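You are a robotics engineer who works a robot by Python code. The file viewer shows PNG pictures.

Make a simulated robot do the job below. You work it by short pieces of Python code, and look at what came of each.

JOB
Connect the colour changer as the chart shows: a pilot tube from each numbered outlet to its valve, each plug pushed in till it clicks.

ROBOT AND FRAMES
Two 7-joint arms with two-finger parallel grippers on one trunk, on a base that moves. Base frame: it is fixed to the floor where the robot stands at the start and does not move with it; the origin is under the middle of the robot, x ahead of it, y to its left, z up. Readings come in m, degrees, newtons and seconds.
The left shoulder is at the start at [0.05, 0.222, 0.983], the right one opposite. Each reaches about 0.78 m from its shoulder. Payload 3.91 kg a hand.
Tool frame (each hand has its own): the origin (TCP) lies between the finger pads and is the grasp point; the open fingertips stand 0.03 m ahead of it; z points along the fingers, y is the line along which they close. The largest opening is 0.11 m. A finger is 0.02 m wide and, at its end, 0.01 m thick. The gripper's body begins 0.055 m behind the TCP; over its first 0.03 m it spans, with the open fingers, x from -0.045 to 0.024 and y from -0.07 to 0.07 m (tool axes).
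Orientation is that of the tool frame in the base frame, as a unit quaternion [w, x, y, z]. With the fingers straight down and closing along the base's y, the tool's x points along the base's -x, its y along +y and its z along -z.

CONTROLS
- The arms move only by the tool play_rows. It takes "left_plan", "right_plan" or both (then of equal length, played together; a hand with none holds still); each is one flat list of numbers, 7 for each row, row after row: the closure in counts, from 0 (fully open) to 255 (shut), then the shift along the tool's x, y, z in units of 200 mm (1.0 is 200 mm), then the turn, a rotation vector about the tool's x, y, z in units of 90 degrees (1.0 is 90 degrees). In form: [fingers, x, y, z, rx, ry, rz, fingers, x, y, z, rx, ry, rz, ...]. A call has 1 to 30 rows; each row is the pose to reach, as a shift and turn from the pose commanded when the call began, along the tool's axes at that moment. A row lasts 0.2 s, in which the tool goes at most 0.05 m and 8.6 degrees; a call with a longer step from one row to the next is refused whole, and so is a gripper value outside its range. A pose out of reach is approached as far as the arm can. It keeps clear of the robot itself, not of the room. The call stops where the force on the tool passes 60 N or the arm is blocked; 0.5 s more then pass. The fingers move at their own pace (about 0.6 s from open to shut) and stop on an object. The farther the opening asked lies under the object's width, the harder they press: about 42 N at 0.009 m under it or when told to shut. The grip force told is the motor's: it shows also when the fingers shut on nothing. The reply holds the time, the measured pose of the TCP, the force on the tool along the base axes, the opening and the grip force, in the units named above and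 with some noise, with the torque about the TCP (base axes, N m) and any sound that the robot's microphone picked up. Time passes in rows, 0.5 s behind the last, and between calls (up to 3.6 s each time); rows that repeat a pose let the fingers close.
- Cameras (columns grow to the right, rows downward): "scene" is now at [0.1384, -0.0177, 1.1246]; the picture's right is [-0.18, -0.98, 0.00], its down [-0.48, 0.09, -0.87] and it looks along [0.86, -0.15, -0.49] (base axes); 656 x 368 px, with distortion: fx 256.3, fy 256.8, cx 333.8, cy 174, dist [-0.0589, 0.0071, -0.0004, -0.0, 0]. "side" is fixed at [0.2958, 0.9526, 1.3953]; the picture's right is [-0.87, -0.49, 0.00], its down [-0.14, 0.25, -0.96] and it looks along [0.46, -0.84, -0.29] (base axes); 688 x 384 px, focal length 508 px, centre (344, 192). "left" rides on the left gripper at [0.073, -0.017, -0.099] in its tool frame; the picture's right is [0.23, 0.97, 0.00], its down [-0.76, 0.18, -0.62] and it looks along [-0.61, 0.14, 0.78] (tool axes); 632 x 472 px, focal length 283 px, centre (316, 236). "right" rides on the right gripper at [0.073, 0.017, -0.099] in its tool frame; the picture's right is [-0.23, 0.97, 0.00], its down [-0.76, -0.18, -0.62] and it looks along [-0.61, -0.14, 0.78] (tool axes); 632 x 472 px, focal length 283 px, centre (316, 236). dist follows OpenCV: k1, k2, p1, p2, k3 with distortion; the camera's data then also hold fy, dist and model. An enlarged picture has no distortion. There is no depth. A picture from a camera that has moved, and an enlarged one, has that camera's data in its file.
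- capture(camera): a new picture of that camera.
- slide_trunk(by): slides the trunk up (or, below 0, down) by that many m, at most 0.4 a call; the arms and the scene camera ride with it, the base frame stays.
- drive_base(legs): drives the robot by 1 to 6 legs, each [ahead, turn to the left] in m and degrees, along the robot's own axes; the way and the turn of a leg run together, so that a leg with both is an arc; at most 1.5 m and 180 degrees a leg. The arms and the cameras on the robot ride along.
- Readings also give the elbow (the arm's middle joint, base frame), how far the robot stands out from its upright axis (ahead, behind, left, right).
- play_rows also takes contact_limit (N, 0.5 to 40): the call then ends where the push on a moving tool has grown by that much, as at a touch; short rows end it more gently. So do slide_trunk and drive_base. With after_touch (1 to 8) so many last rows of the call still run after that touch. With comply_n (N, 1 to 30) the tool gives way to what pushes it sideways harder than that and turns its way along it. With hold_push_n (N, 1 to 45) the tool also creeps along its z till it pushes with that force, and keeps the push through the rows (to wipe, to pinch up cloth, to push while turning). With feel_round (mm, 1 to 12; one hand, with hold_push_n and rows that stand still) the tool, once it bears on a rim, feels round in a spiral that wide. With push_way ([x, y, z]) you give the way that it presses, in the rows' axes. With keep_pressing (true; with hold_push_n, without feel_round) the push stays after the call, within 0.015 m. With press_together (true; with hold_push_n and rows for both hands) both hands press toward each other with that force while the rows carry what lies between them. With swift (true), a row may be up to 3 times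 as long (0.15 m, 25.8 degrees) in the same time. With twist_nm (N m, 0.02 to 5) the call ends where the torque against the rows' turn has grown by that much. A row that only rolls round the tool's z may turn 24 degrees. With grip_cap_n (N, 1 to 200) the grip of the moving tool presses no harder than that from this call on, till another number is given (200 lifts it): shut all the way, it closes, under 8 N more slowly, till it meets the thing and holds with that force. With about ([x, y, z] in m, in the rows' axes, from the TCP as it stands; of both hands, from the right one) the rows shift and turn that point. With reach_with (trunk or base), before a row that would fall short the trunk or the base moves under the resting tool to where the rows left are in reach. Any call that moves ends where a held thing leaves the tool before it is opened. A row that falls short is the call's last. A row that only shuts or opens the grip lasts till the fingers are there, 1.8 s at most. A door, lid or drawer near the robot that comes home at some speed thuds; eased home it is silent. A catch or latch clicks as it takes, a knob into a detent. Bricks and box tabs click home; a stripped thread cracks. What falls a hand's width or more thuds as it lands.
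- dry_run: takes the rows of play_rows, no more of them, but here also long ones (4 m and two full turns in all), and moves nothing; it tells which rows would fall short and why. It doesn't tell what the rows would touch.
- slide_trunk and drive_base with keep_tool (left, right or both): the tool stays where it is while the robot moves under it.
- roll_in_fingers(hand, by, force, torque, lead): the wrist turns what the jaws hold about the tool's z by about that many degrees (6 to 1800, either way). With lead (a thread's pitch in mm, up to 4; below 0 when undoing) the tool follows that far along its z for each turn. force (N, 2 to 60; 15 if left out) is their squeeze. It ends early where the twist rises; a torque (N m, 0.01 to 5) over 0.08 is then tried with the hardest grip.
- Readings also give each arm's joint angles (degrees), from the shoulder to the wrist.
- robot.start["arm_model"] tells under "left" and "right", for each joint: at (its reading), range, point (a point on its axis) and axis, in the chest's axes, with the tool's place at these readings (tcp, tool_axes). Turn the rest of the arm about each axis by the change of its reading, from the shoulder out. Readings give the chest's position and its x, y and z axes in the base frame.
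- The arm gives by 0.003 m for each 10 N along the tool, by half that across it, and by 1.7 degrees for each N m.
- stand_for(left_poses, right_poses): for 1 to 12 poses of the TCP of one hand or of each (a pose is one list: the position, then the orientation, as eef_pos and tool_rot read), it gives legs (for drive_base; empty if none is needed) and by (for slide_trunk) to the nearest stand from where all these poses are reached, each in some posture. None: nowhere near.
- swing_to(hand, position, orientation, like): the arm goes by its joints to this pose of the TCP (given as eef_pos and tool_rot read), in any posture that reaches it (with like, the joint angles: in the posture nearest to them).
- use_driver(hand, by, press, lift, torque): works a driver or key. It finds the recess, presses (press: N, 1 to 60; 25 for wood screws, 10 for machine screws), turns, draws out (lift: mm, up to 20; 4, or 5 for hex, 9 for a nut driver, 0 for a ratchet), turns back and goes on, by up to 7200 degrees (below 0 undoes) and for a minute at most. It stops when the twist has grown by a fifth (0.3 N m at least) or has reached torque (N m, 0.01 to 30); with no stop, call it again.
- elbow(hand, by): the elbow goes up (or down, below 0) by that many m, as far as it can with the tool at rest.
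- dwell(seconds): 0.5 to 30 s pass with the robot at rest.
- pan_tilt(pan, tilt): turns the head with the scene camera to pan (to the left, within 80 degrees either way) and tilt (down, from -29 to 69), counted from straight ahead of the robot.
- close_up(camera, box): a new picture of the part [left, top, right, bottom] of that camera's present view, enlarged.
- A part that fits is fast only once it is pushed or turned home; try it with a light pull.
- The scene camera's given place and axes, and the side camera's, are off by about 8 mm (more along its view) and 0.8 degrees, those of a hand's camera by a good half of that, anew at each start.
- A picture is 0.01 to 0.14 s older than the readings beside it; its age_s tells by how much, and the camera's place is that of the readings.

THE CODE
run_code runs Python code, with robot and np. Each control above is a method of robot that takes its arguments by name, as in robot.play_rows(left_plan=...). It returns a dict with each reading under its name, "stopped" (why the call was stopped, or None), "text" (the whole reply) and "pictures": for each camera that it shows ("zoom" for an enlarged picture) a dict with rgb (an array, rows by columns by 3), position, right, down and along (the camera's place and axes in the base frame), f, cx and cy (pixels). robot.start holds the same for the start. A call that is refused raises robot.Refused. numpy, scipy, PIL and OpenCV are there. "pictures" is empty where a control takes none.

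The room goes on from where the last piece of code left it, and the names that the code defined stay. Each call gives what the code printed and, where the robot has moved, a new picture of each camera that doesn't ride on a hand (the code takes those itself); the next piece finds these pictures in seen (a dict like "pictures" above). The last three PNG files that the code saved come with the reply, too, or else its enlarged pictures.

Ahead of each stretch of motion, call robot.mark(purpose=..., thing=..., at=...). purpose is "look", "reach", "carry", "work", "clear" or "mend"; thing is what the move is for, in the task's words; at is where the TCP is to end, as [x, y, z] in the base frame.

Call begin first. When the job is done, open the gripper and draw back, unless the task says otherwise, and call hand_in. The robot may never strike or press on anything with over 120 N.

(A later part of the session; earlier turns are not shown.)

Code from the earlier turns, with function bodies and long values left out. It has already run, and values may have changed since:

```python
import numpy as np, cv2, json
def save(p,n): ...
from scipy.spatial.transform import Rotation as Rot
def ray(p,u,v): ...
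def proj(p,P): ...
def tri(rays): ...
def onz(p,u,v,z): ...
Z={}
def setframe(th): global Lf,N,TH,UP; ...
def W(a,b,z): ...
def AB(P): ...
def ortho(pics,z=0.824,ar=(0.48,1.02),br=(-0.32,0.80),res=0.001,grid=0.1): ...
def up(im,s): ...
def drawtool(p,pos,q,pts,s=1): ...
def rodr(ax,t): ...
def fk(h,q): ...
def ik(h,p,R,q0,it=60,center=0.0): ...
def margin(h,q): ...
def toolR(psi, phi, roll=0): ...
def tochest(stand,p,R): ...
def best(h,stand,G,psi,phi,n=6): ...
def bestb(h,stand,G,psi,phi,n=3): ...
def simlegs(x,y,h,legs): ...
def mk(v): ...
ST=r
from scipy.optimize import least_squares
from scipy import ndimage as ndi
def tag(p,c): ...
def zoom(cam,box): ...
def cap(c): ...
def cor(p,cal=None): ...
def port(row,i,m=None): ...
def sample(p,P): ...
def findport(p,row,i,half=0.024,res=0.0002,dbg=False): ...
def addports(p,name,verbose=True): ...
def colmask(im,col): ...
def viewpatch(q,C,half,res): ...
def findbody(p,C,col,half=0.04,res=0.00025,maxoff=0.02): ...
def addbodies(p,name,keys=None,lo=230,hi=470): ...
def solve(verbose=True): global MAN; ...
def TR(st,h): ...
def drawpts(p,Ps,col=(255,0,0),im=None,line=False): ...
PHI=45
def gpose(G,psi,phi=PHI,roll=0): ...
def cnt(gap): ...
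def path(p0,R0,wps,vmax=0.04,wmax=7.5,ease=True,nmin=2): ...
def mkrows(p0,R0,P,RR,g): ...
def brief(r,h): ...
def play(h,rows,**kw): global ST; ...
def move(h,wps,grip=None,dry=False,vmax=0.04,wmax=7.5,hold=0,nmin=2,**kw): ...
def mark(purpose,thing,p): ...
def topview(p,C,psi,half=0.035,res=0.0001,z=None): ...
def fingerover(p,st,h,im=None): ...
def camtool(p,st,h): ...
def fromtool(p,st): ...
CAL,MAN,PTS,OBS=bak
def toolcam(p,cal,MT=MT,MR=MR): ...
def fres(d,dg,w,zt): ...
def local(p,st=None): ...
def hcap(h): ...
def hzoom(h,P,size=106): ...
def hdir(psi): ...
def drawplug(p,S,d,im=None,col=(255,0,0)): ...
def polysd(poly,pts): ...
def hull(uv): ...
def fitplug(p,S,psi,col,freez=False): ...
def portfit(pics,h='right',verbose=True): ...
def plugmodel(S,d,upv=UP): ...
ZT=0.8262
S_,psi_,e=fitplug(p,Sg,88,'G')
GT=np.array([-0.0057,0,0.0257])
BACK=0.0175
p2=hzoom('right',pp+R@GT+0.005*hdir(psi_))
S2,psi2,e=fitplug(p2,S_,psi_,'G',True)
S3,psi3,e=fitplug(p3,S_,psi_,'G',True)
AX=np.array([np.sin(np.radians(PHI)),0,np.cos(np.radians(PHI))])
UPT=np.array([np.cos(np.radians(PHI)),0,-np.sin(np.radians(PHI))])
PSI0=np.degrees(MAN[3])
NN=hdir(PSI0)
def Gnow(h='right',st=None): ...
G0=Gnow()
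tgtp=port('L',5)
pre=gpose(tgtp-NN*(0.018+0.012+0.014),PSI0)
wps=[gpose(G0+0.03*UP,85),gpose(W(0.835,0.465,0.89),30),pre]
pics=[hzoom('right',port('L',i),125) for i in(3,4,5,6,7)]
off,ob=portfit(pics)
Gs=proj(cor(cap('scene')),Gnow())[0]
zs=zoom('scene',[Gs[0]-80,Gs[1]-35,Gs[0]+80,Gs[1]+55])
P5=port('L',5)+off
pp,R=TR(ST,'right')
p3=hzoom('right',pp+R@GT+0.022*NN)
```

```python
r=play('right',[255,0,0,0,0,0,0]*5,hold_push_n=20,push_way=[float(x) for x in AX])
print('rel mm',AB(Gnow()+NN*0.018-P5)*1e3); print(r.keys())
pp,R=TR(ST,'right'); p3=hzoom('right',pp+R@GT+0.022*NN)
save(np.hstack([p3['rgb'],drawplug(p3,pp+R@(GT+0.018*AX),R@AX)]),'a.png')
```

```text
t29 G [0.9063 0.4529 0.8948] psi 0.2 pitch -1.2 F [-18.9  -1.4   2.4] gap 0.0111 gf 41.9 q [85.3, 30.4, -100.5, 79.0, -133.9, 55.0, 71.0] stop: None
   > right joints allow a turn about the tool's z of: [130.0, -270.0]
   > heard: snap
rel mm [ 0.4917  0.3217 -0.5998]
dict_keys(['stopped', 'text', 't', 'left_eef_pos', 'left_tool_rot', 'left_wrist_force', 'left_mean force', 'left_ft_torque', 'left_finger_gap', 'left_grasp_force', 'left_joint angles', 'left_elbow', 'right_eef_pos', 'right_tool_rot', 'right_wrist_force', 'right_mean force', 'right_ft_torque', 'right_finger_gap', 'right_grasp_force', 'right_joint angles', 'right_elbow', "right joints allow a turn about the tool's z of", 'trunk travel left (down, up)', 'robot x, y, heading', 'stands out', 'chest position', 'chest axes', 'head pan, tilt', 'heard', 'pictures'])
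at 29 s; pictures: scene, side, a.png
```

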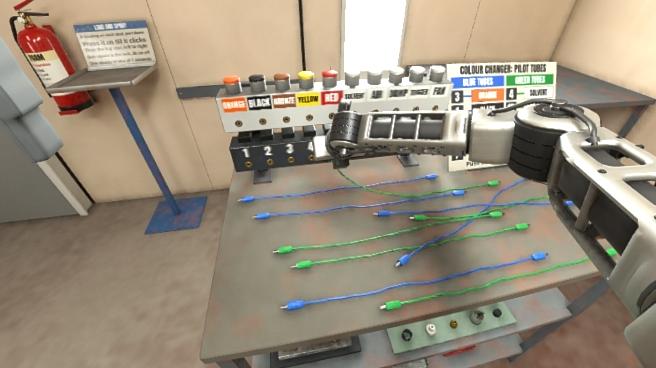

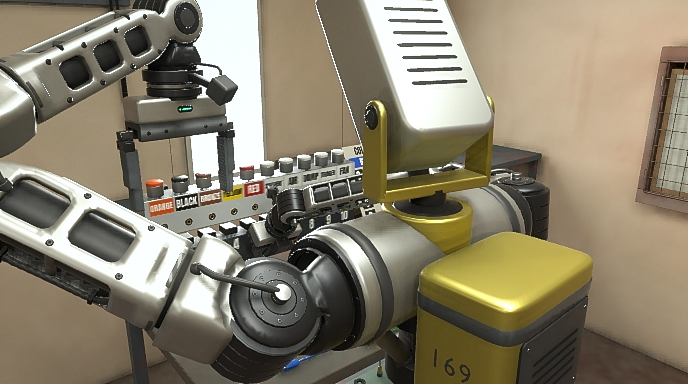

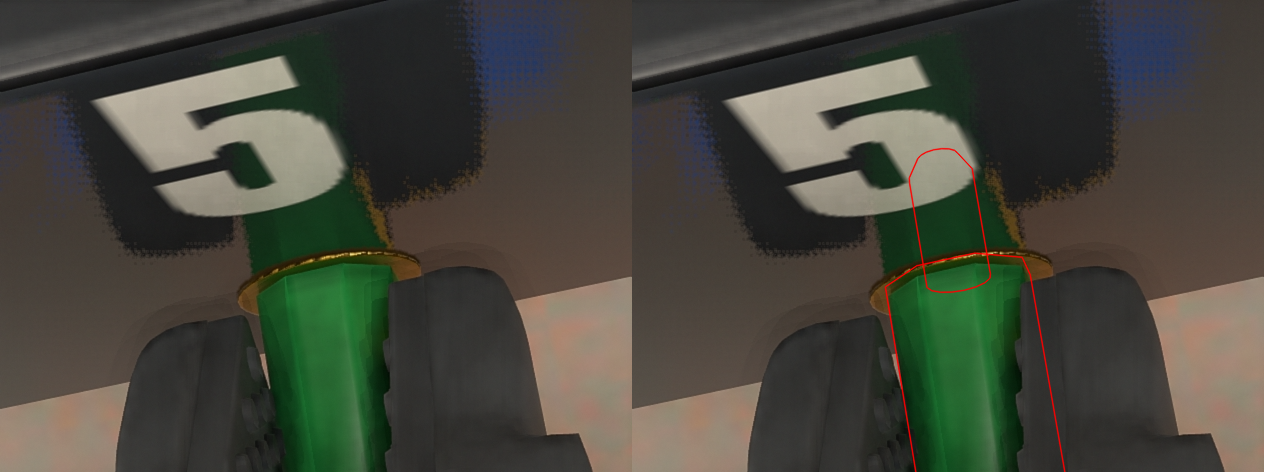

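```python
r=play('right',[255,0,0,0,0,0,0]*3,hold_push_n=5,push_way=[float(-x) for x in AX])
print('rel mm',AB(Gnow()+NN*0.018-P5)*1e3,AB(np.array(r['right_mean force'])))
pp,R=TR(ST,'right'); p3=hzoom('right',pp+R@GT+0.022*NN)
save(np.hstack([p3['rgb'],drawplug(p3,pp+R@(GT+0.018*AX),R@AX)]),'a.png')
```

```text
t30 G [0.9045 0.453  0.8937] psi 0.2 pitch 0.2 F [ 8.8  1.7 -2.3] gap 0.0111 gf 42.0 q [84.9, 31.6, -100.4, 81.6, -136.9, 55.3, 73.4] stop: None
   > right joints allow a turn about the tool's z of: [130.0, -270.0]
rel mm [-1.2614  0.3585 -1.6676] [ 0.9994  0.5135 -0.84  ]
at 30 s; pictures: scene, side, a.png
```

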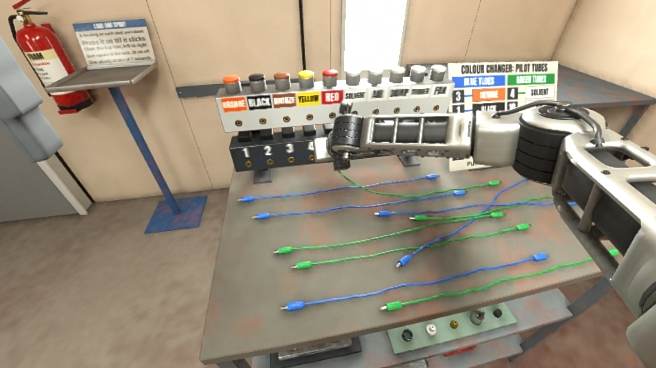

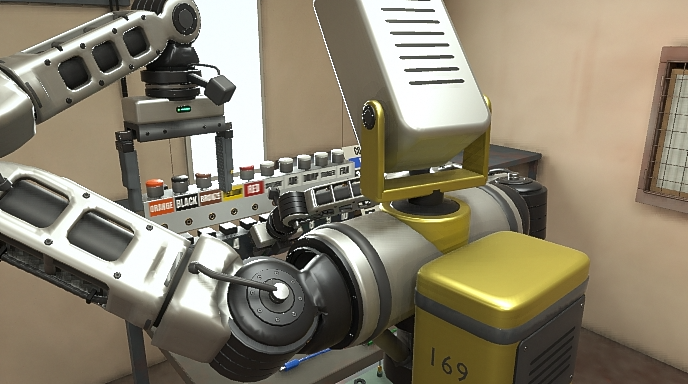

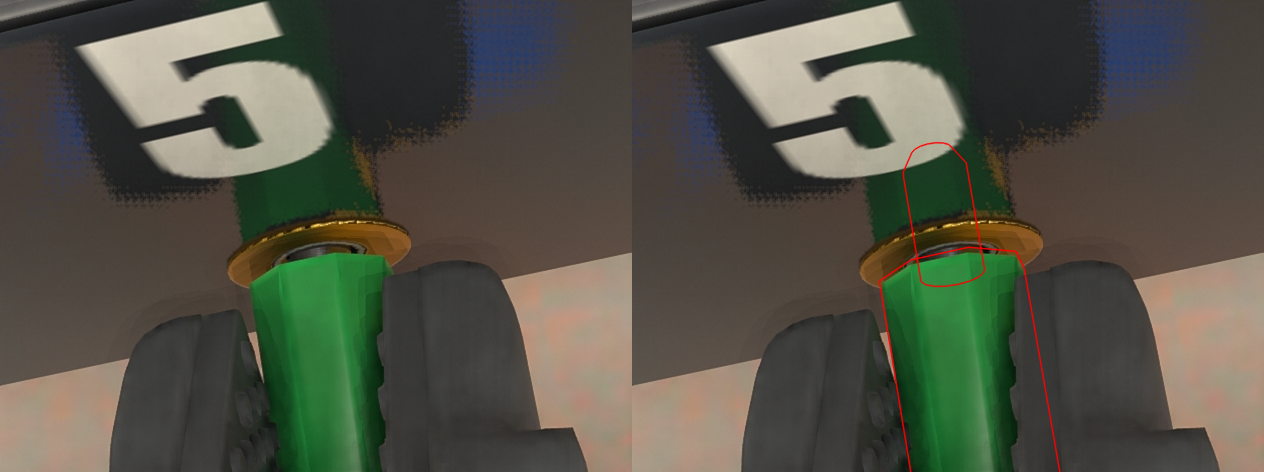

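```python
def release_to(h,wps,gap_next,gap_rel=0.024,vmax=0.04,wmax=7.5,dry=False,back=0.03):
    p0,R0=TR(ST,h)
    w0=(p0+back*(UP*0.8-NN*0.6),R0)
    P,RR,t,s_=path(p0,R0,[w0]+wps,vmax,wmax)
    g=np.where(t<s_[1]*1.5,cnt(gap_rel),cnt(gap_next))
    P=np.vstack([p0,P,P[-1]]); RR=np.concatenate([[R0],RR,RR[-1:]]); g=np.r_[cnt(gap_rel),g,g[-1]]
    if dry:
        k=np.unique(np.linspace(0,len(P)-1,min(30,len(P))).round().astype(int))
        r=robot.dry_run(**{h+'_plan':mkrows(p0,R0,P[k],RR[k],g[k])}); print(len(P),'rows:',r['text']); return r
    i=0
    while i<len(P):
        j=len(P) if len(P)-i<=30 else i+min(30,(len(P)-i+1)//2)
        r=play(h,mkrows(p0,R0,P[i:j],RR[i:j],g[i:j]))
        if r['stopped']: return r
        p0,R0=P[j-1],RR[j-1]; i=j
    return r
def sview(box=(215,95,635,330)):
    return zoom('scene',box)
def topall(z=None):
    ps=[cap('scene'),zoom('scene',[225,150,425,265]),zoom('scene',[200,235,425,360]),zoom('scene',[410,140,620,260]),zoom('scene',[410,215,650,350])]
    return ortho([cor(p) for p in ps],z=z or ZT,ar=(0.5,0.98))
wps=[gpose(W(0.85,0.55,0.93),25),gpose(W(0.862,0.672,ZT+0.05),63)]
r=release_to('right',wps,0.036,dry=True)
if 'every row' in r['text']:
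    mark('reach','plug of the blue pilot tube for outlet 3',gpose(W(0.869,0.677,ZT),63)[0])
    release_to('right',wps,0.036)
    Sg=W(0.869,0.694,ZT); p=hzoom('right',Sg-0.008*hdir(90)); S_,psi_,e=fitplug(p,Sg,90,'B'); print(AB(S_),psi_,e)
    save(np.hstack([hcap('right')['rgb'],drawplug(p,S_,hdir(psi_))]),'a.png'); save(up(zoom('scene',[290,130,400,192])['rgb'],2),'b.png')
```

```text
13 rows: every row is in reach
t34 G [0.8575 0.6726 0.8753] psi 62.9 pitch -0.3 F [-0.  -0.2  0.2] gap 0.0361 gf 0.1 q [78.6, 11.9, -92.5, 57.7, -81.7, 37.0, -20.9] stop: None
   > right joints allow a turn about the tool's z of: [200.0, -150.0]
[0.8683 0.6934 0.8262] 90.15861681379742 0.032067093505689766
at 34 s; pictures: scene, side, a.png, b.png
```

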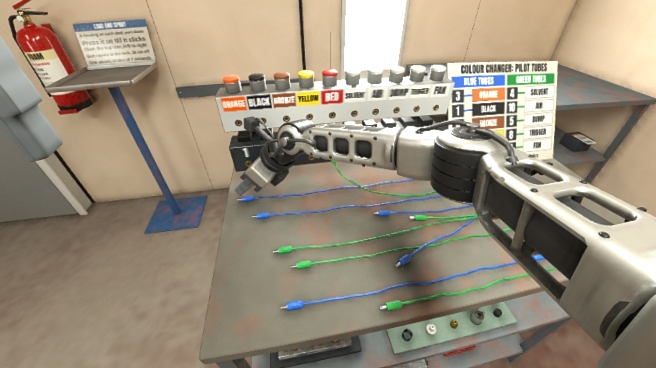

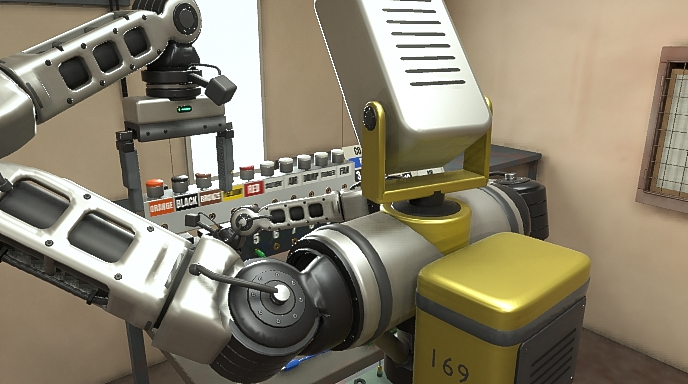

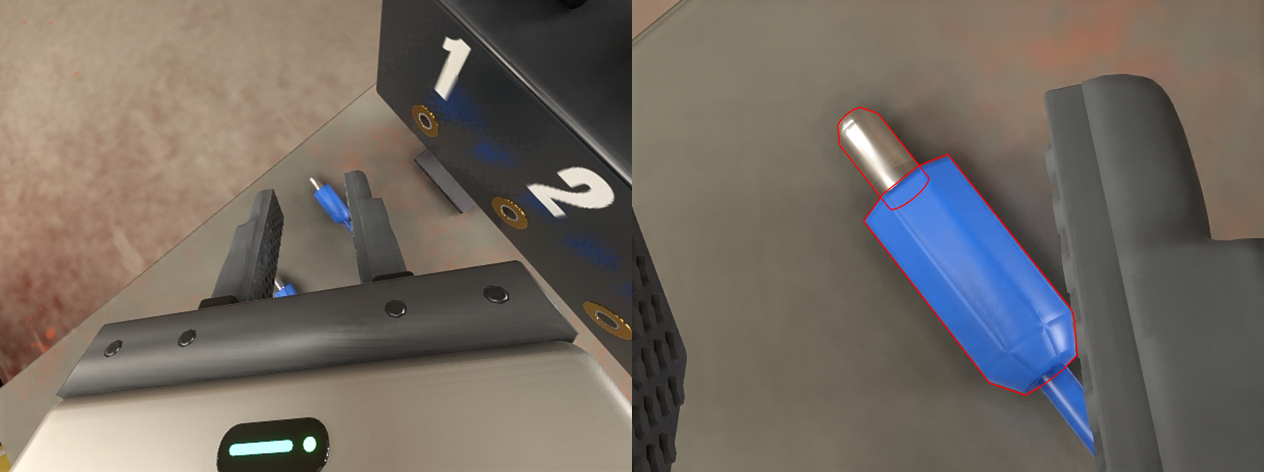

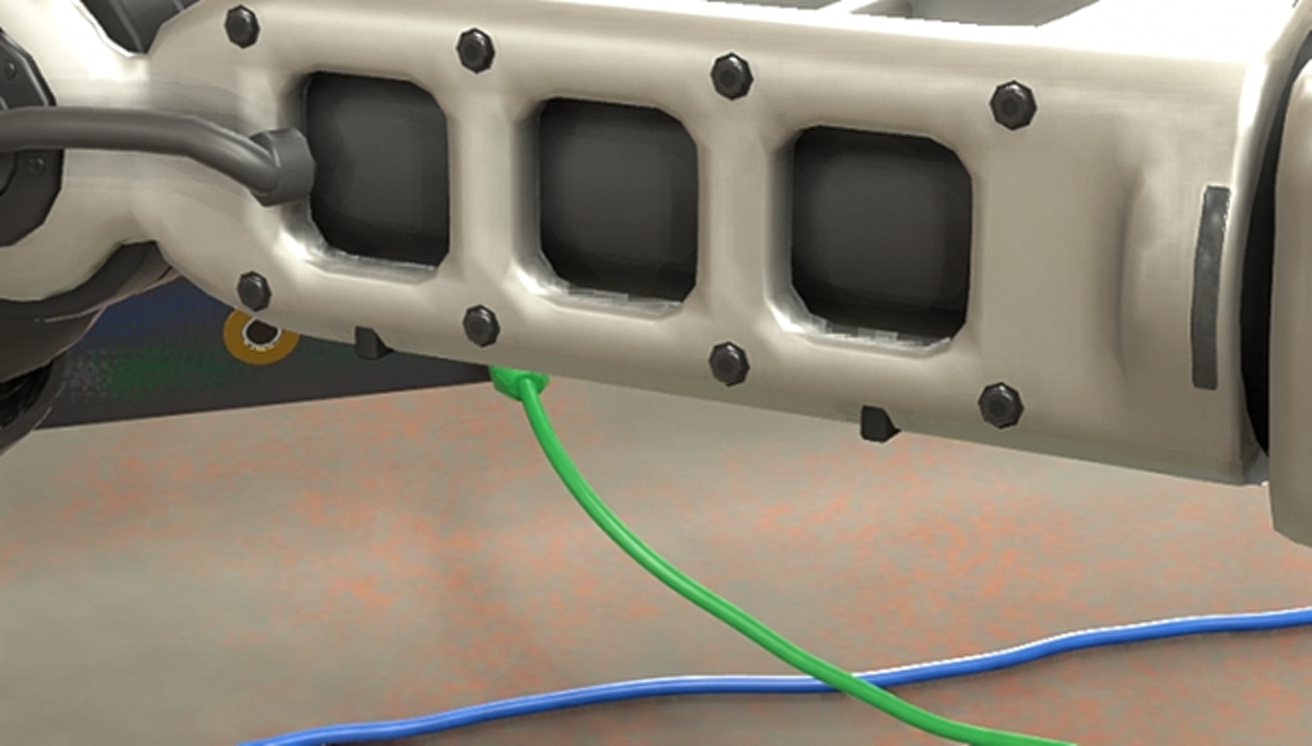

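```python
G=S_-BACK*hdir(psi_); G[2]=0.826
r=move('right',[gpose(G+0.012*UP,63),gpose(G,63)],vmax=0.008,contact_limit=4)
p2=hcap('right')
if abs(Gnow()[2]-0.826)<0.003:
    play('right',[255,0,0,0,0,0,0]*2)
pp,R=TR(ST,'right'); p3=hzoom('right',pp+R@(GT+0.012*AX))
Gs=proj(cor(cap('scene')),Gnow())[0]; zs=zoom('scene',[Gs[0]-55,Gs[1]-31,Gs[0]+55,Gs[1]+31])
save(np.hstack([p2['rgb'],drawplug(p3,pp+R@(GT+0.018*AX),R@AX)]),'a.png'); save(up(zs['rgb'],1.5),'b.png')
```

```text
t36 G [0.8697 0.6747 0.8287] psi 62.9 pitch -0.2 F [-0.1 -0.7 -0.2] gap 0.0361 gf 0.0 q [72.6, 6.9, -89.9, 46.5, -79.2, 35.3, -31.6] stop: None
   > right joints allow a turn about the tool's z of: [240.0, -140.0]
t37 G [0.869  0.6748 0.8279] psi 62.8 pitch -0.1 F [-0.  -0.8  1. ] gap 0.0114 gf 42.3 q [72.6, 6.9, -89.9, 46.5, -79.2, 35.3, -31.6] stop: None
   > right joints allow a turn about the tool's z of: [240.0, -140.0]
at 37 s; pictures: scene, side, a.png, b.png
```

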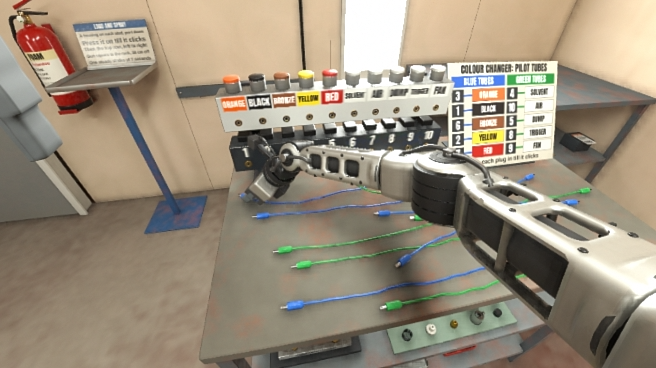

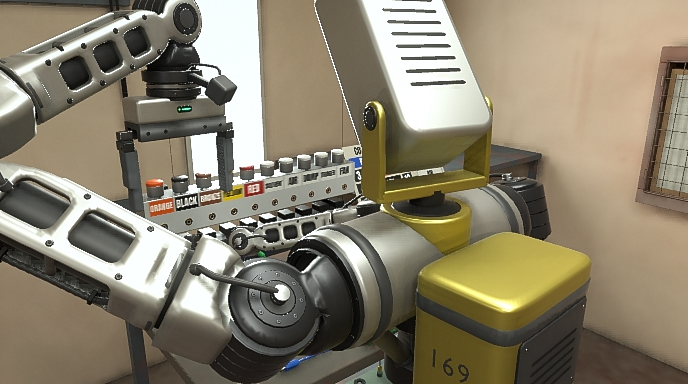

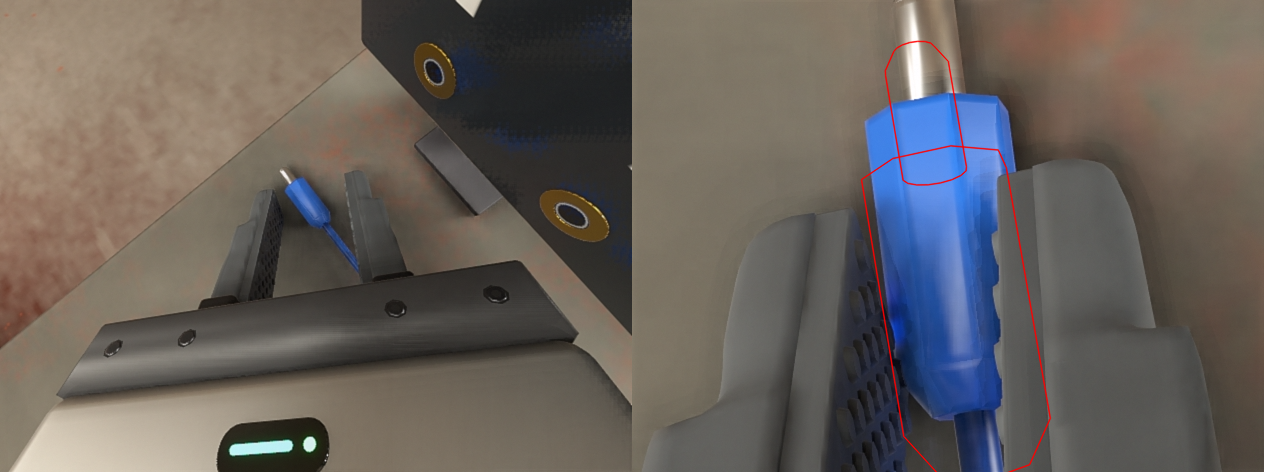

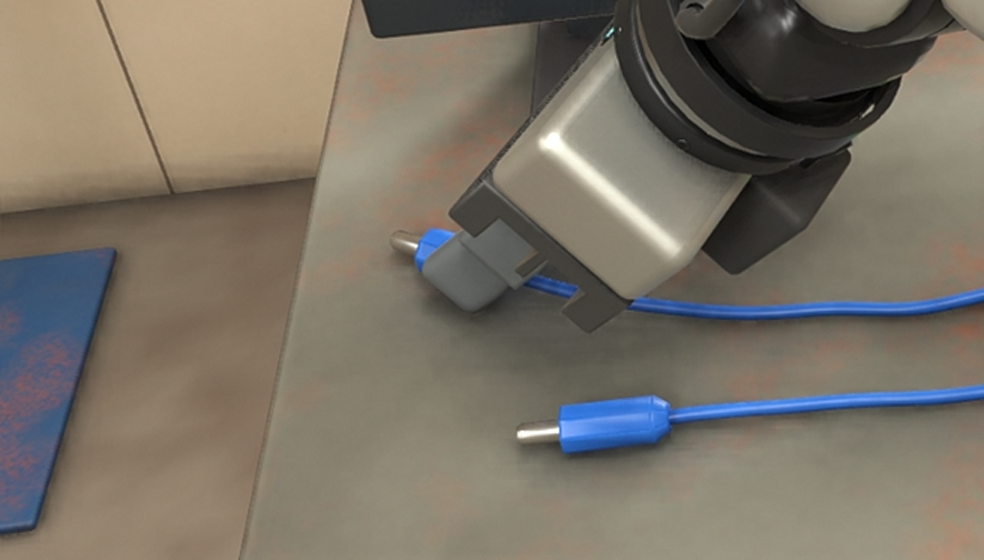

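```python
def inhand(x):
    f,y,u,yaw,pit=x; Y=np.array([0,1.,0])
    d=AX*np.cos(pit)+UPT*np.sin(pit)+Y*yaw; d/=np.linalg.norm(d)
    return GT+f*d+y*Y+u*UPT,d
def fithand(p,st,h,col,x0=None,draw=True):
    q=cor(p); pp,R=TR(st,h); gap=st[h+'_finger_gap']; im=cv2.GaussianBlur(p['rgb'].astype(np.float32),(0,0),1.0); H_,W_=im.shape[:2]
    occ=np.zeros((H_,W_),np.uint8)
    for s_ in(-1,1):
        box=np.array([(a,s_*(gap/2+b),c) for a in(-.01,.0105) for b in(-0.0003,0.012) for c in(0.0305,-0.03)])
        cv2.fillConvexPoly(occ,hull(proj(q,pp+box@R.T)).round().astype(np.int32),1)
    occ=cv2.dilate(occ,np.ones((9,9),np.uint8))
    cm=colmask(p['rgb'],col)
    def model(x):
        S,d=inhand(x); b,pn=plugmodel(S,d,UPT); return proj(q,pp+b@R.T),proj(q,pp+pn@R.T)
    sc=q['f']/0.15*0.001
    if x0 is None:
        x0=np.array([0.018,0,0,0,0.]); n,lab,stt,cen=cv2.connectedComponentsWithStats(cv2.morphologyEx(cm.astype(np.uint8),cv2.MORPH_OPEN,np.ones((15,15),np.uint8)))
        c=proj(q,pp+R@(GT+0.006*AX))[0]; j=lab[int(c[1]),int(c[0])] or 1+np.argmax(stt[1:,4]); fs=np.arange(0.006,0.034,0.0001)
        uv=proj(q,pp+(GT+fs[:,None]*AX+0.0064*UPT)@R.T).astype(int); uv=np.clip(uv,0,[W_-1,H_-1]); x0[0]=fs[np.nonzero(lab[uv[:,1],uv[:,0]]==j)[0].max()]
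    x=np.array(x0,float)
    for it,rngpx in enumerate([16,12,8,5,4]):
        ms=model(x); cons=[]; hb=hull(ms[0])
        for k,uv in enumerate(ms):
            idx=cv2.convexHull(uv.astype(np.float32),returnPoints=False)[:,0]; cen=uv[idx].mean(0)
            for a,b in zip(idx,np.roll(idx,-1)):
                e=uv[b]-uv[a]; L=np.linalg.norm(e)
                if L<2: continue
                nn=np.array([e[1],-e[0]])/L; nn*=np.sign(nn@(uv[a]-cen)); m=max(1,int(L/5))
                for t in (np.arange(m)+0.5)/m:
                    c=uv[a]+t*e
                    if not(rngpx+2<c[0]<W_-rngpx-2 and rngpx+2<c[1]<H_-rngpx-2) or occ[int(c[1]),int(c[0])]: continue
                    if k==1 and polysd(hb,c[None])[0]<5: continue
                    if k==0 and abs((c-uv[16:24].mean(0))@np.array([1,0.]))<2.6*sc and c[1]>uv[8:16,1].mean(): continue
                    ss=np.arange(-rngpx,rngpx+.1,0.5); pts=c+ss[:,None]*nn-0.5
                    v=np.stack([ndi.map_coordinates(im[...,ch],[pts[:,1],pts[:,0]],order=1) for ch in range(3)],1)
                    if k==0:
                        ci=2 if col=='B' else 1; gr=-np.gradient((v[:,ci]-v[:,0])/(v.sum(1)+30))*600
                    else: gr=np.linalg.norm(np.gradient(v,axis=0),axis=1)
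                    j=np.argmax(gr*np.exp(-0.5*(ss/rngpx)**2))
                    if gr[j]>2.5: cons.append((k,a,b,t,nn,c+ss[j]*nn))
        def f(x):
            ms=model(x); r=[((ms[k][a]*(1-t)+ms[k][b]*t)-c)@nn/sc/0.25 for k,a,b,t,nn,c in cons]
            return np.r_[r,x[1]/0.0003,x[2]/0.002,x[3]/0.03,x[4]/0.02]
        r=least_squares(f,x,loss='soft_l1',f_scale=0.5,x_scale=[1e-3,1e-3,1e-3,0.02,0.02]); x=r.x
    S,d=inhand(x); tip=S+0.012*d-GT
    print('in hand: f %.1f y %.1f u %.1f yaw %.1f pitch %.1f | tip f %.1f y %.1f u %.1f | n %d res %.2f'%(x[0]*1e3,x[1]*1e3,x[2]*1e3,np.degrees(x[3]),np.degrees(x[4]),tip@AX*1e3,tip[1]*1e3,tip@UPT*1e3,len(cons),np.median(np.abs(f(x)[:-4]))*0.25))
    out=p['rgb'].copy()
    for uv in model(x): cv2.polylines(out,[((hull(uv)-0.5)*16).astype(np.int32)],True,(255,0,0),1,cv2.LINE_AA,4)
    for c in cons: cv2.circle(out,tuple(int(v) for v in c[5]),1,(255,255,0),-1)
    return x,out
pp,R=TR(ST,'right'); p3=hzoom('right',pp+R@(GT+0.013*AX),130)
xh,im=fithand(p3,ST,'right','B')
save(im,'a.png')
```

```text
in hand: f 23.5 y -0.4 u -1.4 yaw 3.6 pitch 0.2 | tip f 35.4 y 1.8 u -1.2 | n 83 res 0.15
at 37 s; pictures: a.png
```

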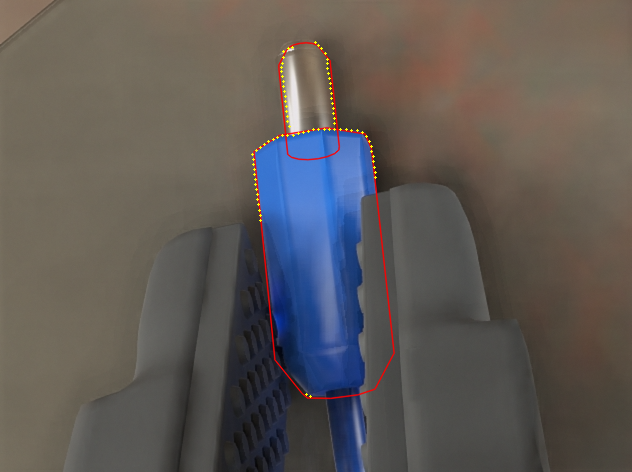

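```python
def ppose(Sw,x,psi=None,roll=0):
    S,d=inhand(x); R=toolR(PSI0 if psi is None else psi,PHI,roll); want=hdir(PSI0 if psi is None else psi); dw=R@d
    ax=np.cross(dw,want); R=Rot.from_rotvec(ax/np.linalg.norm(ax)*np.arcsin(np.linalg.norm(ax))).as_matrix()@R if np.linalg.norm(ax)>1e-6 else R
    return (Sw-R@S,R)
def Snow(h,x): pp,R=TR(ST,h); return pp+R@inhand(x)[0]
def measure(h,row,i,col,x0=None,near=2):
    pics=[hzoom(h,port(row,j),125) for j in range(max(1,i-near),min(10,i+near)+1)]
    seen_=set(); ob=[]
    for j,p in zip(range(max(1,i-near),min(10,i+near)+1),pics):
        f=findport(p,row,j)
        if f and 0.0076<f[1]<0.0093: ob.append((cor(p),j,f[0],f[1]))
    def f(x): return np.concatenate([(proj(q,port(row,j)+x)[0]-uv)/q['f']*((port(row,j)-q['position'])@q['along'])*1e3*(2 if j==i else 1) for q,j,uv,_ in ob]+[x*1e3*0.03])
    r=least_squares(f,np.zeros(3),x_scale=0.001); off=r.x
    print('ports',[(o[1],round(o[3]*1e3,1)) for o in ob],'offset mm',AB(off)*1e3,'res',np.abs(f(r.x)[:-3]).max().round(2) if ob else None)
    pp,R=TR(ST,h); p3=hzoom(h,pp+R@(GT+0.021*AX),150)
    x,im=fithand(p3,ST,h,col,x0)
    an=np.linspace(0,2*np.pi,40); drawpts(p3,port(row,i)+off+0.0086*(np.cos(an)[:,None]*np.cross(UP,NN)+np.sin(an)[:,None]*UP),im=im,col=(0,255,255),line=True)
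    print('tip rel port mm',AB(Snow(h,x)+0.012*(R@inhand(x)[1])-port(row,i)-off)*1e3)
    return port(row,i)+off,x,np.hstack([hcap(h)['rgb'],im]),len(ob)
G0=Gnow(); tg=port('L',3)
pre=ppose(tg-NN*0.026,xh)
mark('carry','blue pilot tube plug to outlet 3',ppose(tg,xh)[0])
wps=[gpose(G0+0.022*UP-0.006*N,58),gpose(W(0.858,0.60,0.888),20),pre]
r=move('right',wps,dry=True)
if 'every row' in r['text']:
    move('right',wps,hold=1)
    Pt,xh,im,n=measure('right','L',3,'B',xh); save(im,'a.png')
```

```text
10 rows: every row is in reach
t40 G [0.8747 0.5611 0.894 ] psi 4.0 pitch -0.1 F [ 0.4 -1.3  0.2] gap 0.0114 gf 41.9 q [86.4, 18.2, -103.1, 80.2, -137.1, 60.1, 80.9] stop: None
   > right joints allow a turn about the tool's z of: [120.0, -280.0]
ports [(1, np.float64(8.9)), (2, np.float64(8.7)), (3, np.float64(8.7)), (4, np.float64(8.7)), (5, np.float64(8.1))] offset mm [-0.1884 -0.8936 -0.0956] res 0.58
in hand: f 24.0 y -0.1 u -3.5 yaw 2.1 pitch 3.6 | tip f 35.9 y 1.2 u -1.3 | n 78 res 0.06
tip rel port mm [-13.0933   1.1831  -1.5036]
at 40 s; pictures: scene, side, a.png
```

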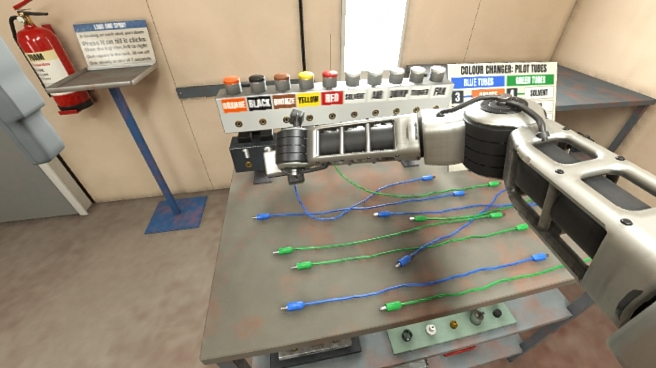

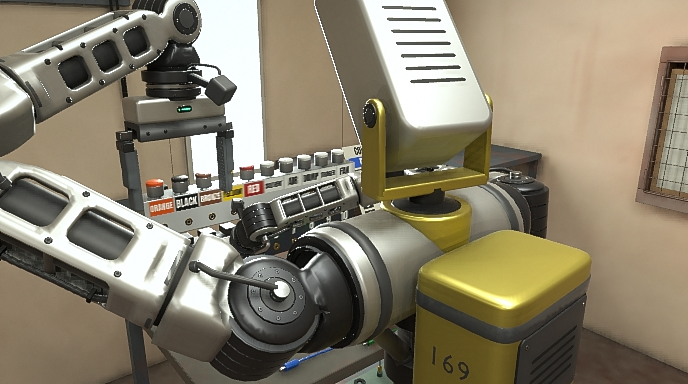

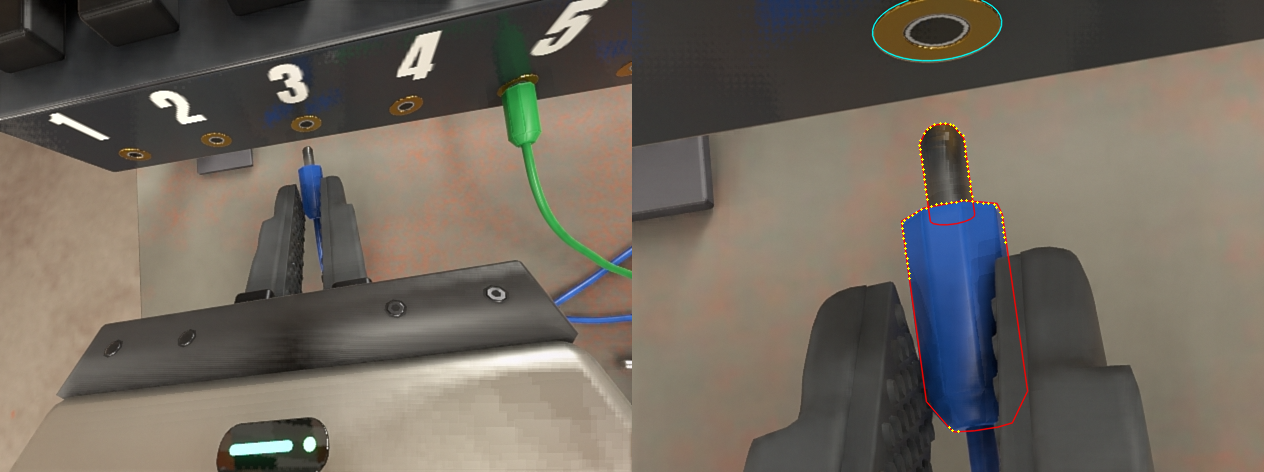

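```python
FILLED={('L',5)}
import inspect
def measure(h,row,i,col,x0=None,near=2):
    js=[j for j in sorted(range(1,11),key=lambda j:abs(j-i)) if (row,j) not in FILLED and abs(j-i)<=3][:5]
    ob=[]
    for j in js:
        p=hzoom(h,port(row,j),125); f=findport(p,row,j)
        if f and 0.0078<f[1]<0.0093: ob.append((cor(p),j,f[0],f[1]))
    def f(x): return np.concatenate([(proj(q,port(row,j)+x)[0]-uv)/q['f']*((port(row,j)-q['position'])@q['along'])*1e3*(2 if j==i else 1) for q,j,uv,_ in ob]+[x*1e3*0.03])
    r=least_squares(f,np.zeros(3),x_scale=0.001); off=r.x
    print('ports',[(o[1],round(float(o[3])*1e3,1)) for o in ob],'offset mm',AB(off)*1e3,'res',np.abs(f(r.x)[:-3]).max().round(2) if ob else None)
    pp,R=TR(ST,h); p3=hzoom(h,pp+R@(GT+0.021*AX),150)
    x,im=fithand(p3,ST,h,col,x0)
    tip=inhand(x)[0]+0.012*inhand(x)[1]; x=x.copy(); x[2]=(tip-GT)@UPT; x[0]=(tip-GT)@AX-0.012; x[4]=0
    an=np.linspace(0,2*np.pi,40); drawpts(p3,port(row,i)+off+0.0086*(np.cos(an)[:,None]*np.cross(UP,NN)+np.sin(an)[:,None]*UP),im=im,col=(0,255,255),line=True)
    print('tip rel port mm',AB(Snow(h,x)+0.012*(R@inhand(x)[1])-port(row,i)-off)*1e3)
    return port(row,i)+off,x,np.hstack([hcap(h)['rgb'],im]),len(ob)
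def shot(h,x): pp,R=TR(ST,h); return hzoom(h,pp+R@inhand(x)[0])['rgb']
def insert(h,row,i,Pt,x,name,pull=3):
    mark('work','push the %s plug in till it clicks'%name,ppose(Pt,x)[0])
    r=move(h,[ppose(Pt-NN*0.017,x),ppose(Pt-NN*0.001,x)],vmax=0.004,contact_limit=6)
    rel=AB(Snow(h,x)-Pt)*1e3; print('rel mm',rel); ims=[shot(h,x)]; ok=False
    if rel[0]>-8.0:
        d=[float(v) for v in inhand(x)[1]]; heard=r.get('heard')
        r=play(h,[255,0,0,0,0,0,0]*4,hold_push_n=19,push_way=d); rel=AB(Snow(h,x)-Pt)*1e3; print('rel mm',rel); heard=heard or r.get('heard'); ims.append(shot(h,x))
        if heard:
            r=play(h,[255,0,0,0,0,0,0]*3,hold_push_n=pull,push_way=[-v for v in d]); rel2=AB(Snow(h,x)-Pt)*1e3; print('rel mm',rel2); ims.append(shot(h,x))
            ok=rel2[0]>rel[0]-2.6 and not r.get('heard')
            if ok: FILLED.add((row,i))
    print('OK' if ok else 'NOT OK'); save(cv2.resize(np.hstack(ims),None,fx=0.7,fy=0.7,interpolation=cv2.INTER_AREA),'b.png'); return ok
Pt,xh,im,n=measure('right','L',3,'B',xh)
ok=insert('right','L',3,Pt,xh,'blue outlet 3')
```

```text
ports [(3, 8.7), (2, 8.7), (4, 8.8), (1, 8.9)] offset mm [-0.1567 -0.8294 -0.312 ] res 0.08
in hand: f 24.0 y -0.1 u -3.5 yaw 2.1 pitch 3.5 | tip f 35.9 y 1.2 u -1.2 | n 78 res 0.06
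tip rel port mm [-13.1697   1.1202  -1.2562]
t42 G [0.8945 0.5617 0.8961] psi 2.2 pitch -0.2 F [-1.1 -1.7  0.7] gap 0.0114 gf 42.3 q [85.8, 15.5, -102.3, 73.6, -135.6, 59.0, 78.5] stop: stopped in row 8 (right hand): the force on the tool changed by as much as was asked; the commanded pose now lies on the row's line, as far along as the tool got
   > right joints allow a turn about the tool's z of: [120.0, -270.0]
   > stopped in row 8 (right hand): the force on the tool changed by as much as was asked; the commanded pose now lies on the row's line, as far along as the tool got
rel mm [-5.3423  0.607   0.8728]
t43 G [0.8992 0.5621 0.8964] psi 2.0 pitch -0.8 F [-13.4  -4.    1. ] gap 0.0114 gf 41.7 q [85.7, 14.3, -101.9, 70.6, -133.7, 58.4, 76.2] stop: None
   > right joints allow a turn about the tool's z of: [120.0, -270.0]
   > heard: snap
rel mm [-0.7111  0.8921  0.8764]
t44 G [0.9    0.5607 0.8964] psi 2.0 pitch 0.3 F [ 9.5 -0.5 -0.7] gap 0.0114 gf 41.9 q [85.7, 15.2, -102.0, 72.7, -136.0, 58.7, 78.2] stop: None
   > right joints allow a turn about the tool's z of: [120.0, -270.0]
rel mm [ 0.1094 -0.402   1.327 ]
OK
at 44 s; pictures: scene, side, b.png
```

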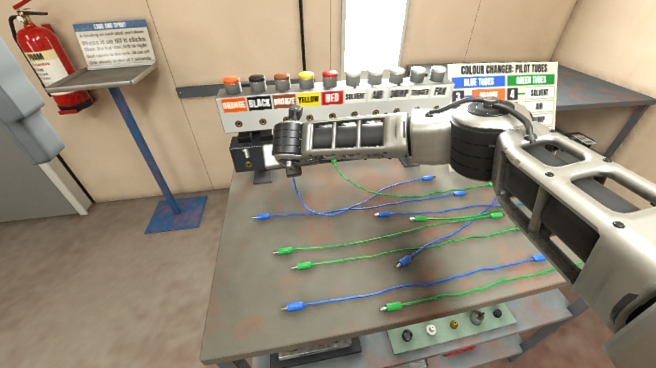

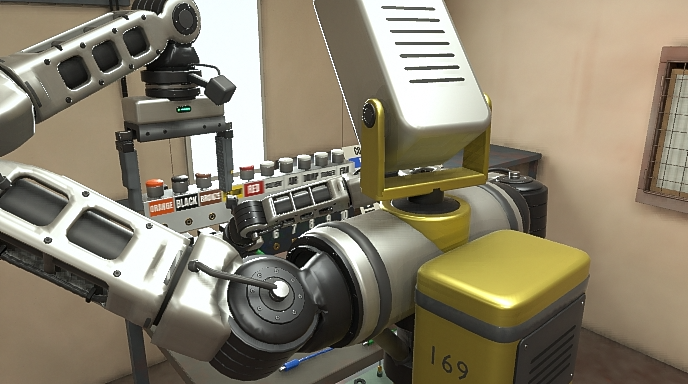

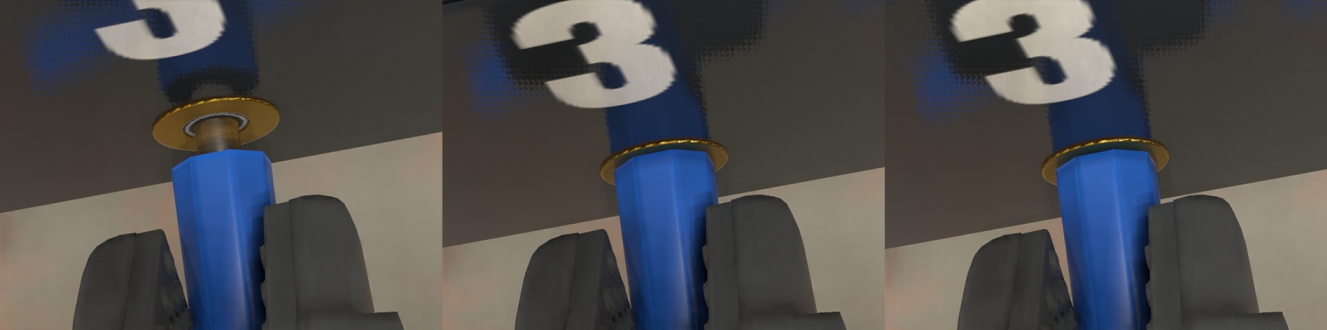

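```python
def seatview(h,row,i,off=np.zeros(3),size=106):
    P=port(row,i)+off; p=hzoom(h,P-0.010*NN,size); im=drawplug(p,P,NN)
    an=np.linspace(0,2*np.pi,40); drawpts(p,P+0.0086*(np.cos(an)[:,None]*np.cross(UP,NN)+np.sin(an)[:,None]*UP),im=im,col=(0,255,255),line=True)
    return p['rgb'],im
pics=[hzoom('right',port('L',j),125) for j in(1,2,4)]
FS=FILLED
off,ob=portfit(pics)
save(np.hstack(seatview('right','L',5,off)),'a.png')
save(topall(),'b.png')
```

```text
ports ['L1', 'L2', 'L4'] offset mm [ 0.1061 -1.3115  0.9013] res 0.15
at 44 s; pictures: a.png, b.png
```

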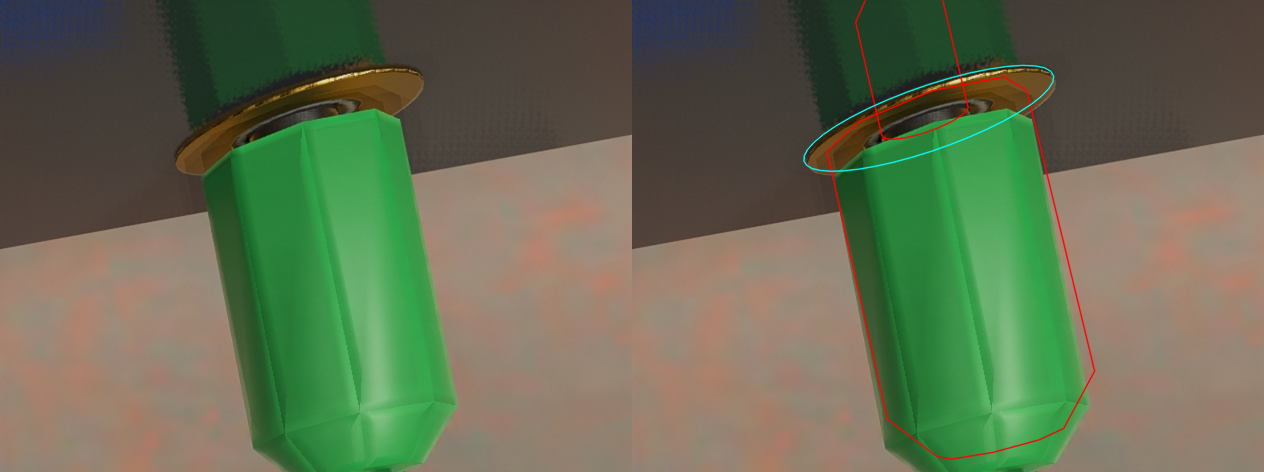

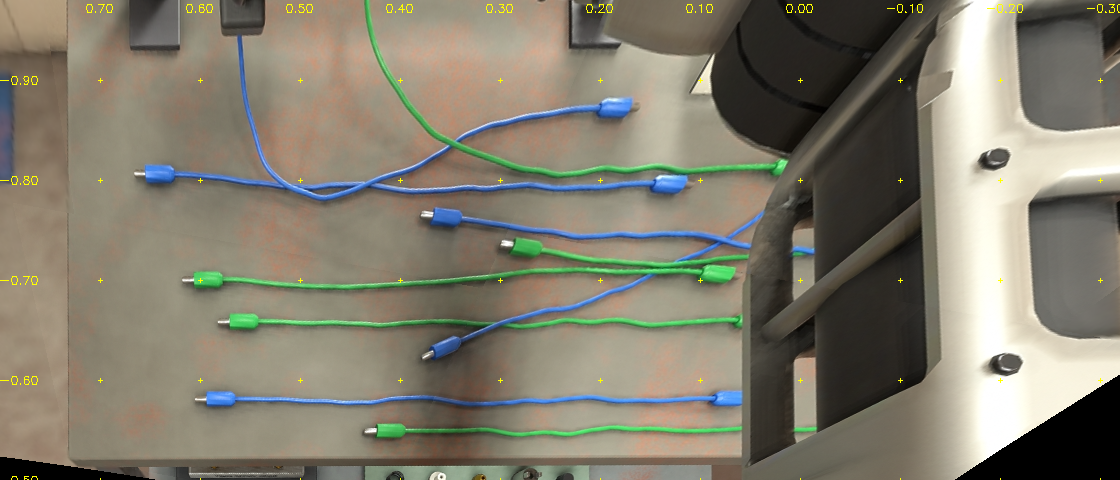

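```python
P5=port('L',5)+off
mark('mend','green plug in outlet 5, which slid back under the pull',gpose(P5-NN*0.0205,PSI0)[0])
p0,R0=TR(ST,'right'); Fw=np.array(ST['right_wrist_force'])
lag=-NN*(Fw@NN)*0.00035
def shifted(w,d): return (w[0]-d,w[1])
g5=P5-NN*0.0205
wps=[gpose(g5+Lf*0.05-NN*0.016+UP*0.034,PSI0),gpose(g5-NN*0.008+UP*0.026,PSI0)]
release_to('right',[shifted(w,lag) for w in wps],0.024)
pics=[hzoom('right',port('L',j),125) for j in(4,6,7)]
off,ob=portfit(pics)
save(np.hstack(seatview('right','L',3,off)),'a.png'); save(np.hstack(seatview('right','L',5,off)),'b.png')
```

```text
t46 G [0.8954 0.4537 0.9206] psi 0.5 pitch -0.3 F [0.2 0.3 0.5] gap 0.0242 gf 0.0 q [89.2, 32.9, -102.0, 85.2, -133.4, 57.4, 73.4] stop: None
   > right joints allow a turn about the tool's z of: [130.0, -270.0]
ports ['L4', 'L6', 'L7'] offset mm [ 0.1717 -0.8642  0.6816] res 0.1
at 46 s; pictures: scene, side, a.png, b.png
```

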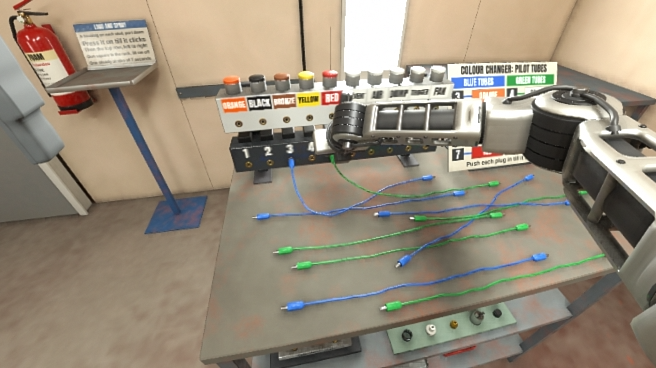

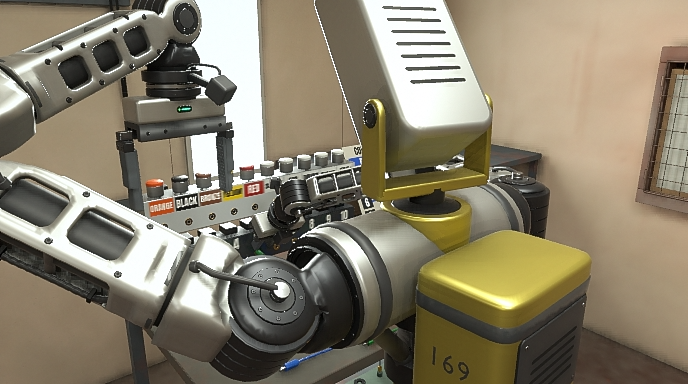

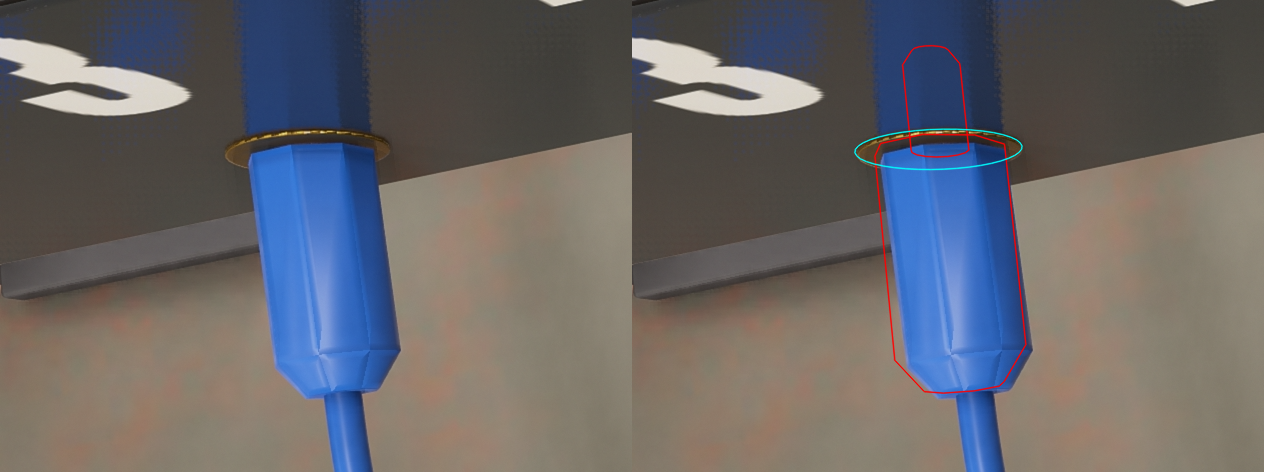

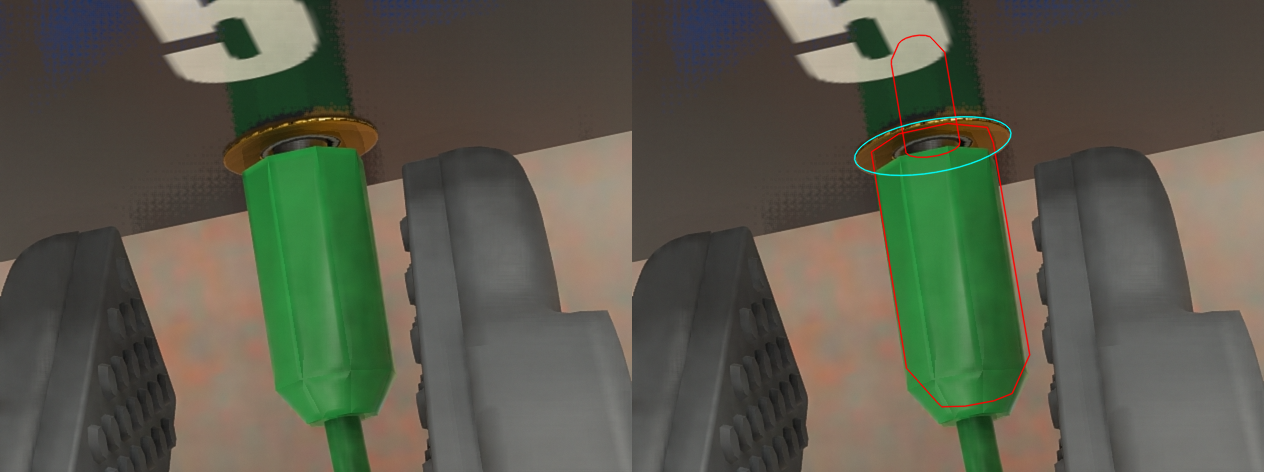

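```python
P5=port('L',5)+off
g5=P5-NN*(0.0022+0.018)
move('right',[gpose(g5-UP*0.001,PSI0)],vmax=0.012,hold=1)
play('right',[255,0,0,0,0,0,0]*2)
xh=np.array([0.018,0,0,0,0.]); print('rel',AB(Snow('right',xh)-P5)*1e3)
ims=[shot('right',xh)]
def axial(h,x,dist,n,grip=255):
    d=inhand(x)[1]; rows=[]
    for k in range(1,n+1): rows+=[grip]+[float(v) for v in d*dist*k/n/0.2]+[0,0,0]
    return rows
r=play('right',axial('right',xh,0.012,6),contact_limit=20); print('rel',AB(Snow('right',xh)-P5)*1e3)
ims.append(shot('right',xh)); save(np.hstack(ims),'a.png')
```

```text
t48 G [0.9029 0.4521 0.8939] psi -0.1 pitch 0.1 F [-0.1  0.6 -0.1] gap 0.0242 gf 0.0 q [85.9, 31.2, -102.3, 81.3, -136.3, 54.5, 74.7] stop: None
   > right joints allow a turn about the tool's z of: [130.0, -270.0]
t48 G [0.9029 0.4521 0.8938] psi -0.1 pitch 0.1 F [-0.1 -0.6  0. ] gap 0.0113 gf 42.2 q [85.9, 31.2, -102.3, 81.2, -136.3, 54.5, 74.6] stop: None
   > right joints allow a turn about the tool's z of: [130.0, -270.0]
rel [-3.4833 -0.9501 -1.0764]
t51 G [0.9057 0.4531 0.8942] psi 0.0 pitch -0.5 F [-3.9 -0.2  2.2] gap 0.0113 gf 41.9 q [85.8, 30.8, -101.9, 80.0, -135.1, 54.5, 73.1] stop: stopped in row 6 (right hand): the force on the tool changed by as much as was asked; the commanded pose now lies on the row's line, as far along as the tool got
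   > right joints allow a turn about the tool's z of: [130.0, -270.0]
   > stopped in row 6 (right hand): the force on the tool changed by as much as was asked; the commanded pose now lies on the row's line, as far along as the tool got
rel [-0.6846  0.0886 -0.91  ]
at 51 s; pictures: scene, side, a.png
```

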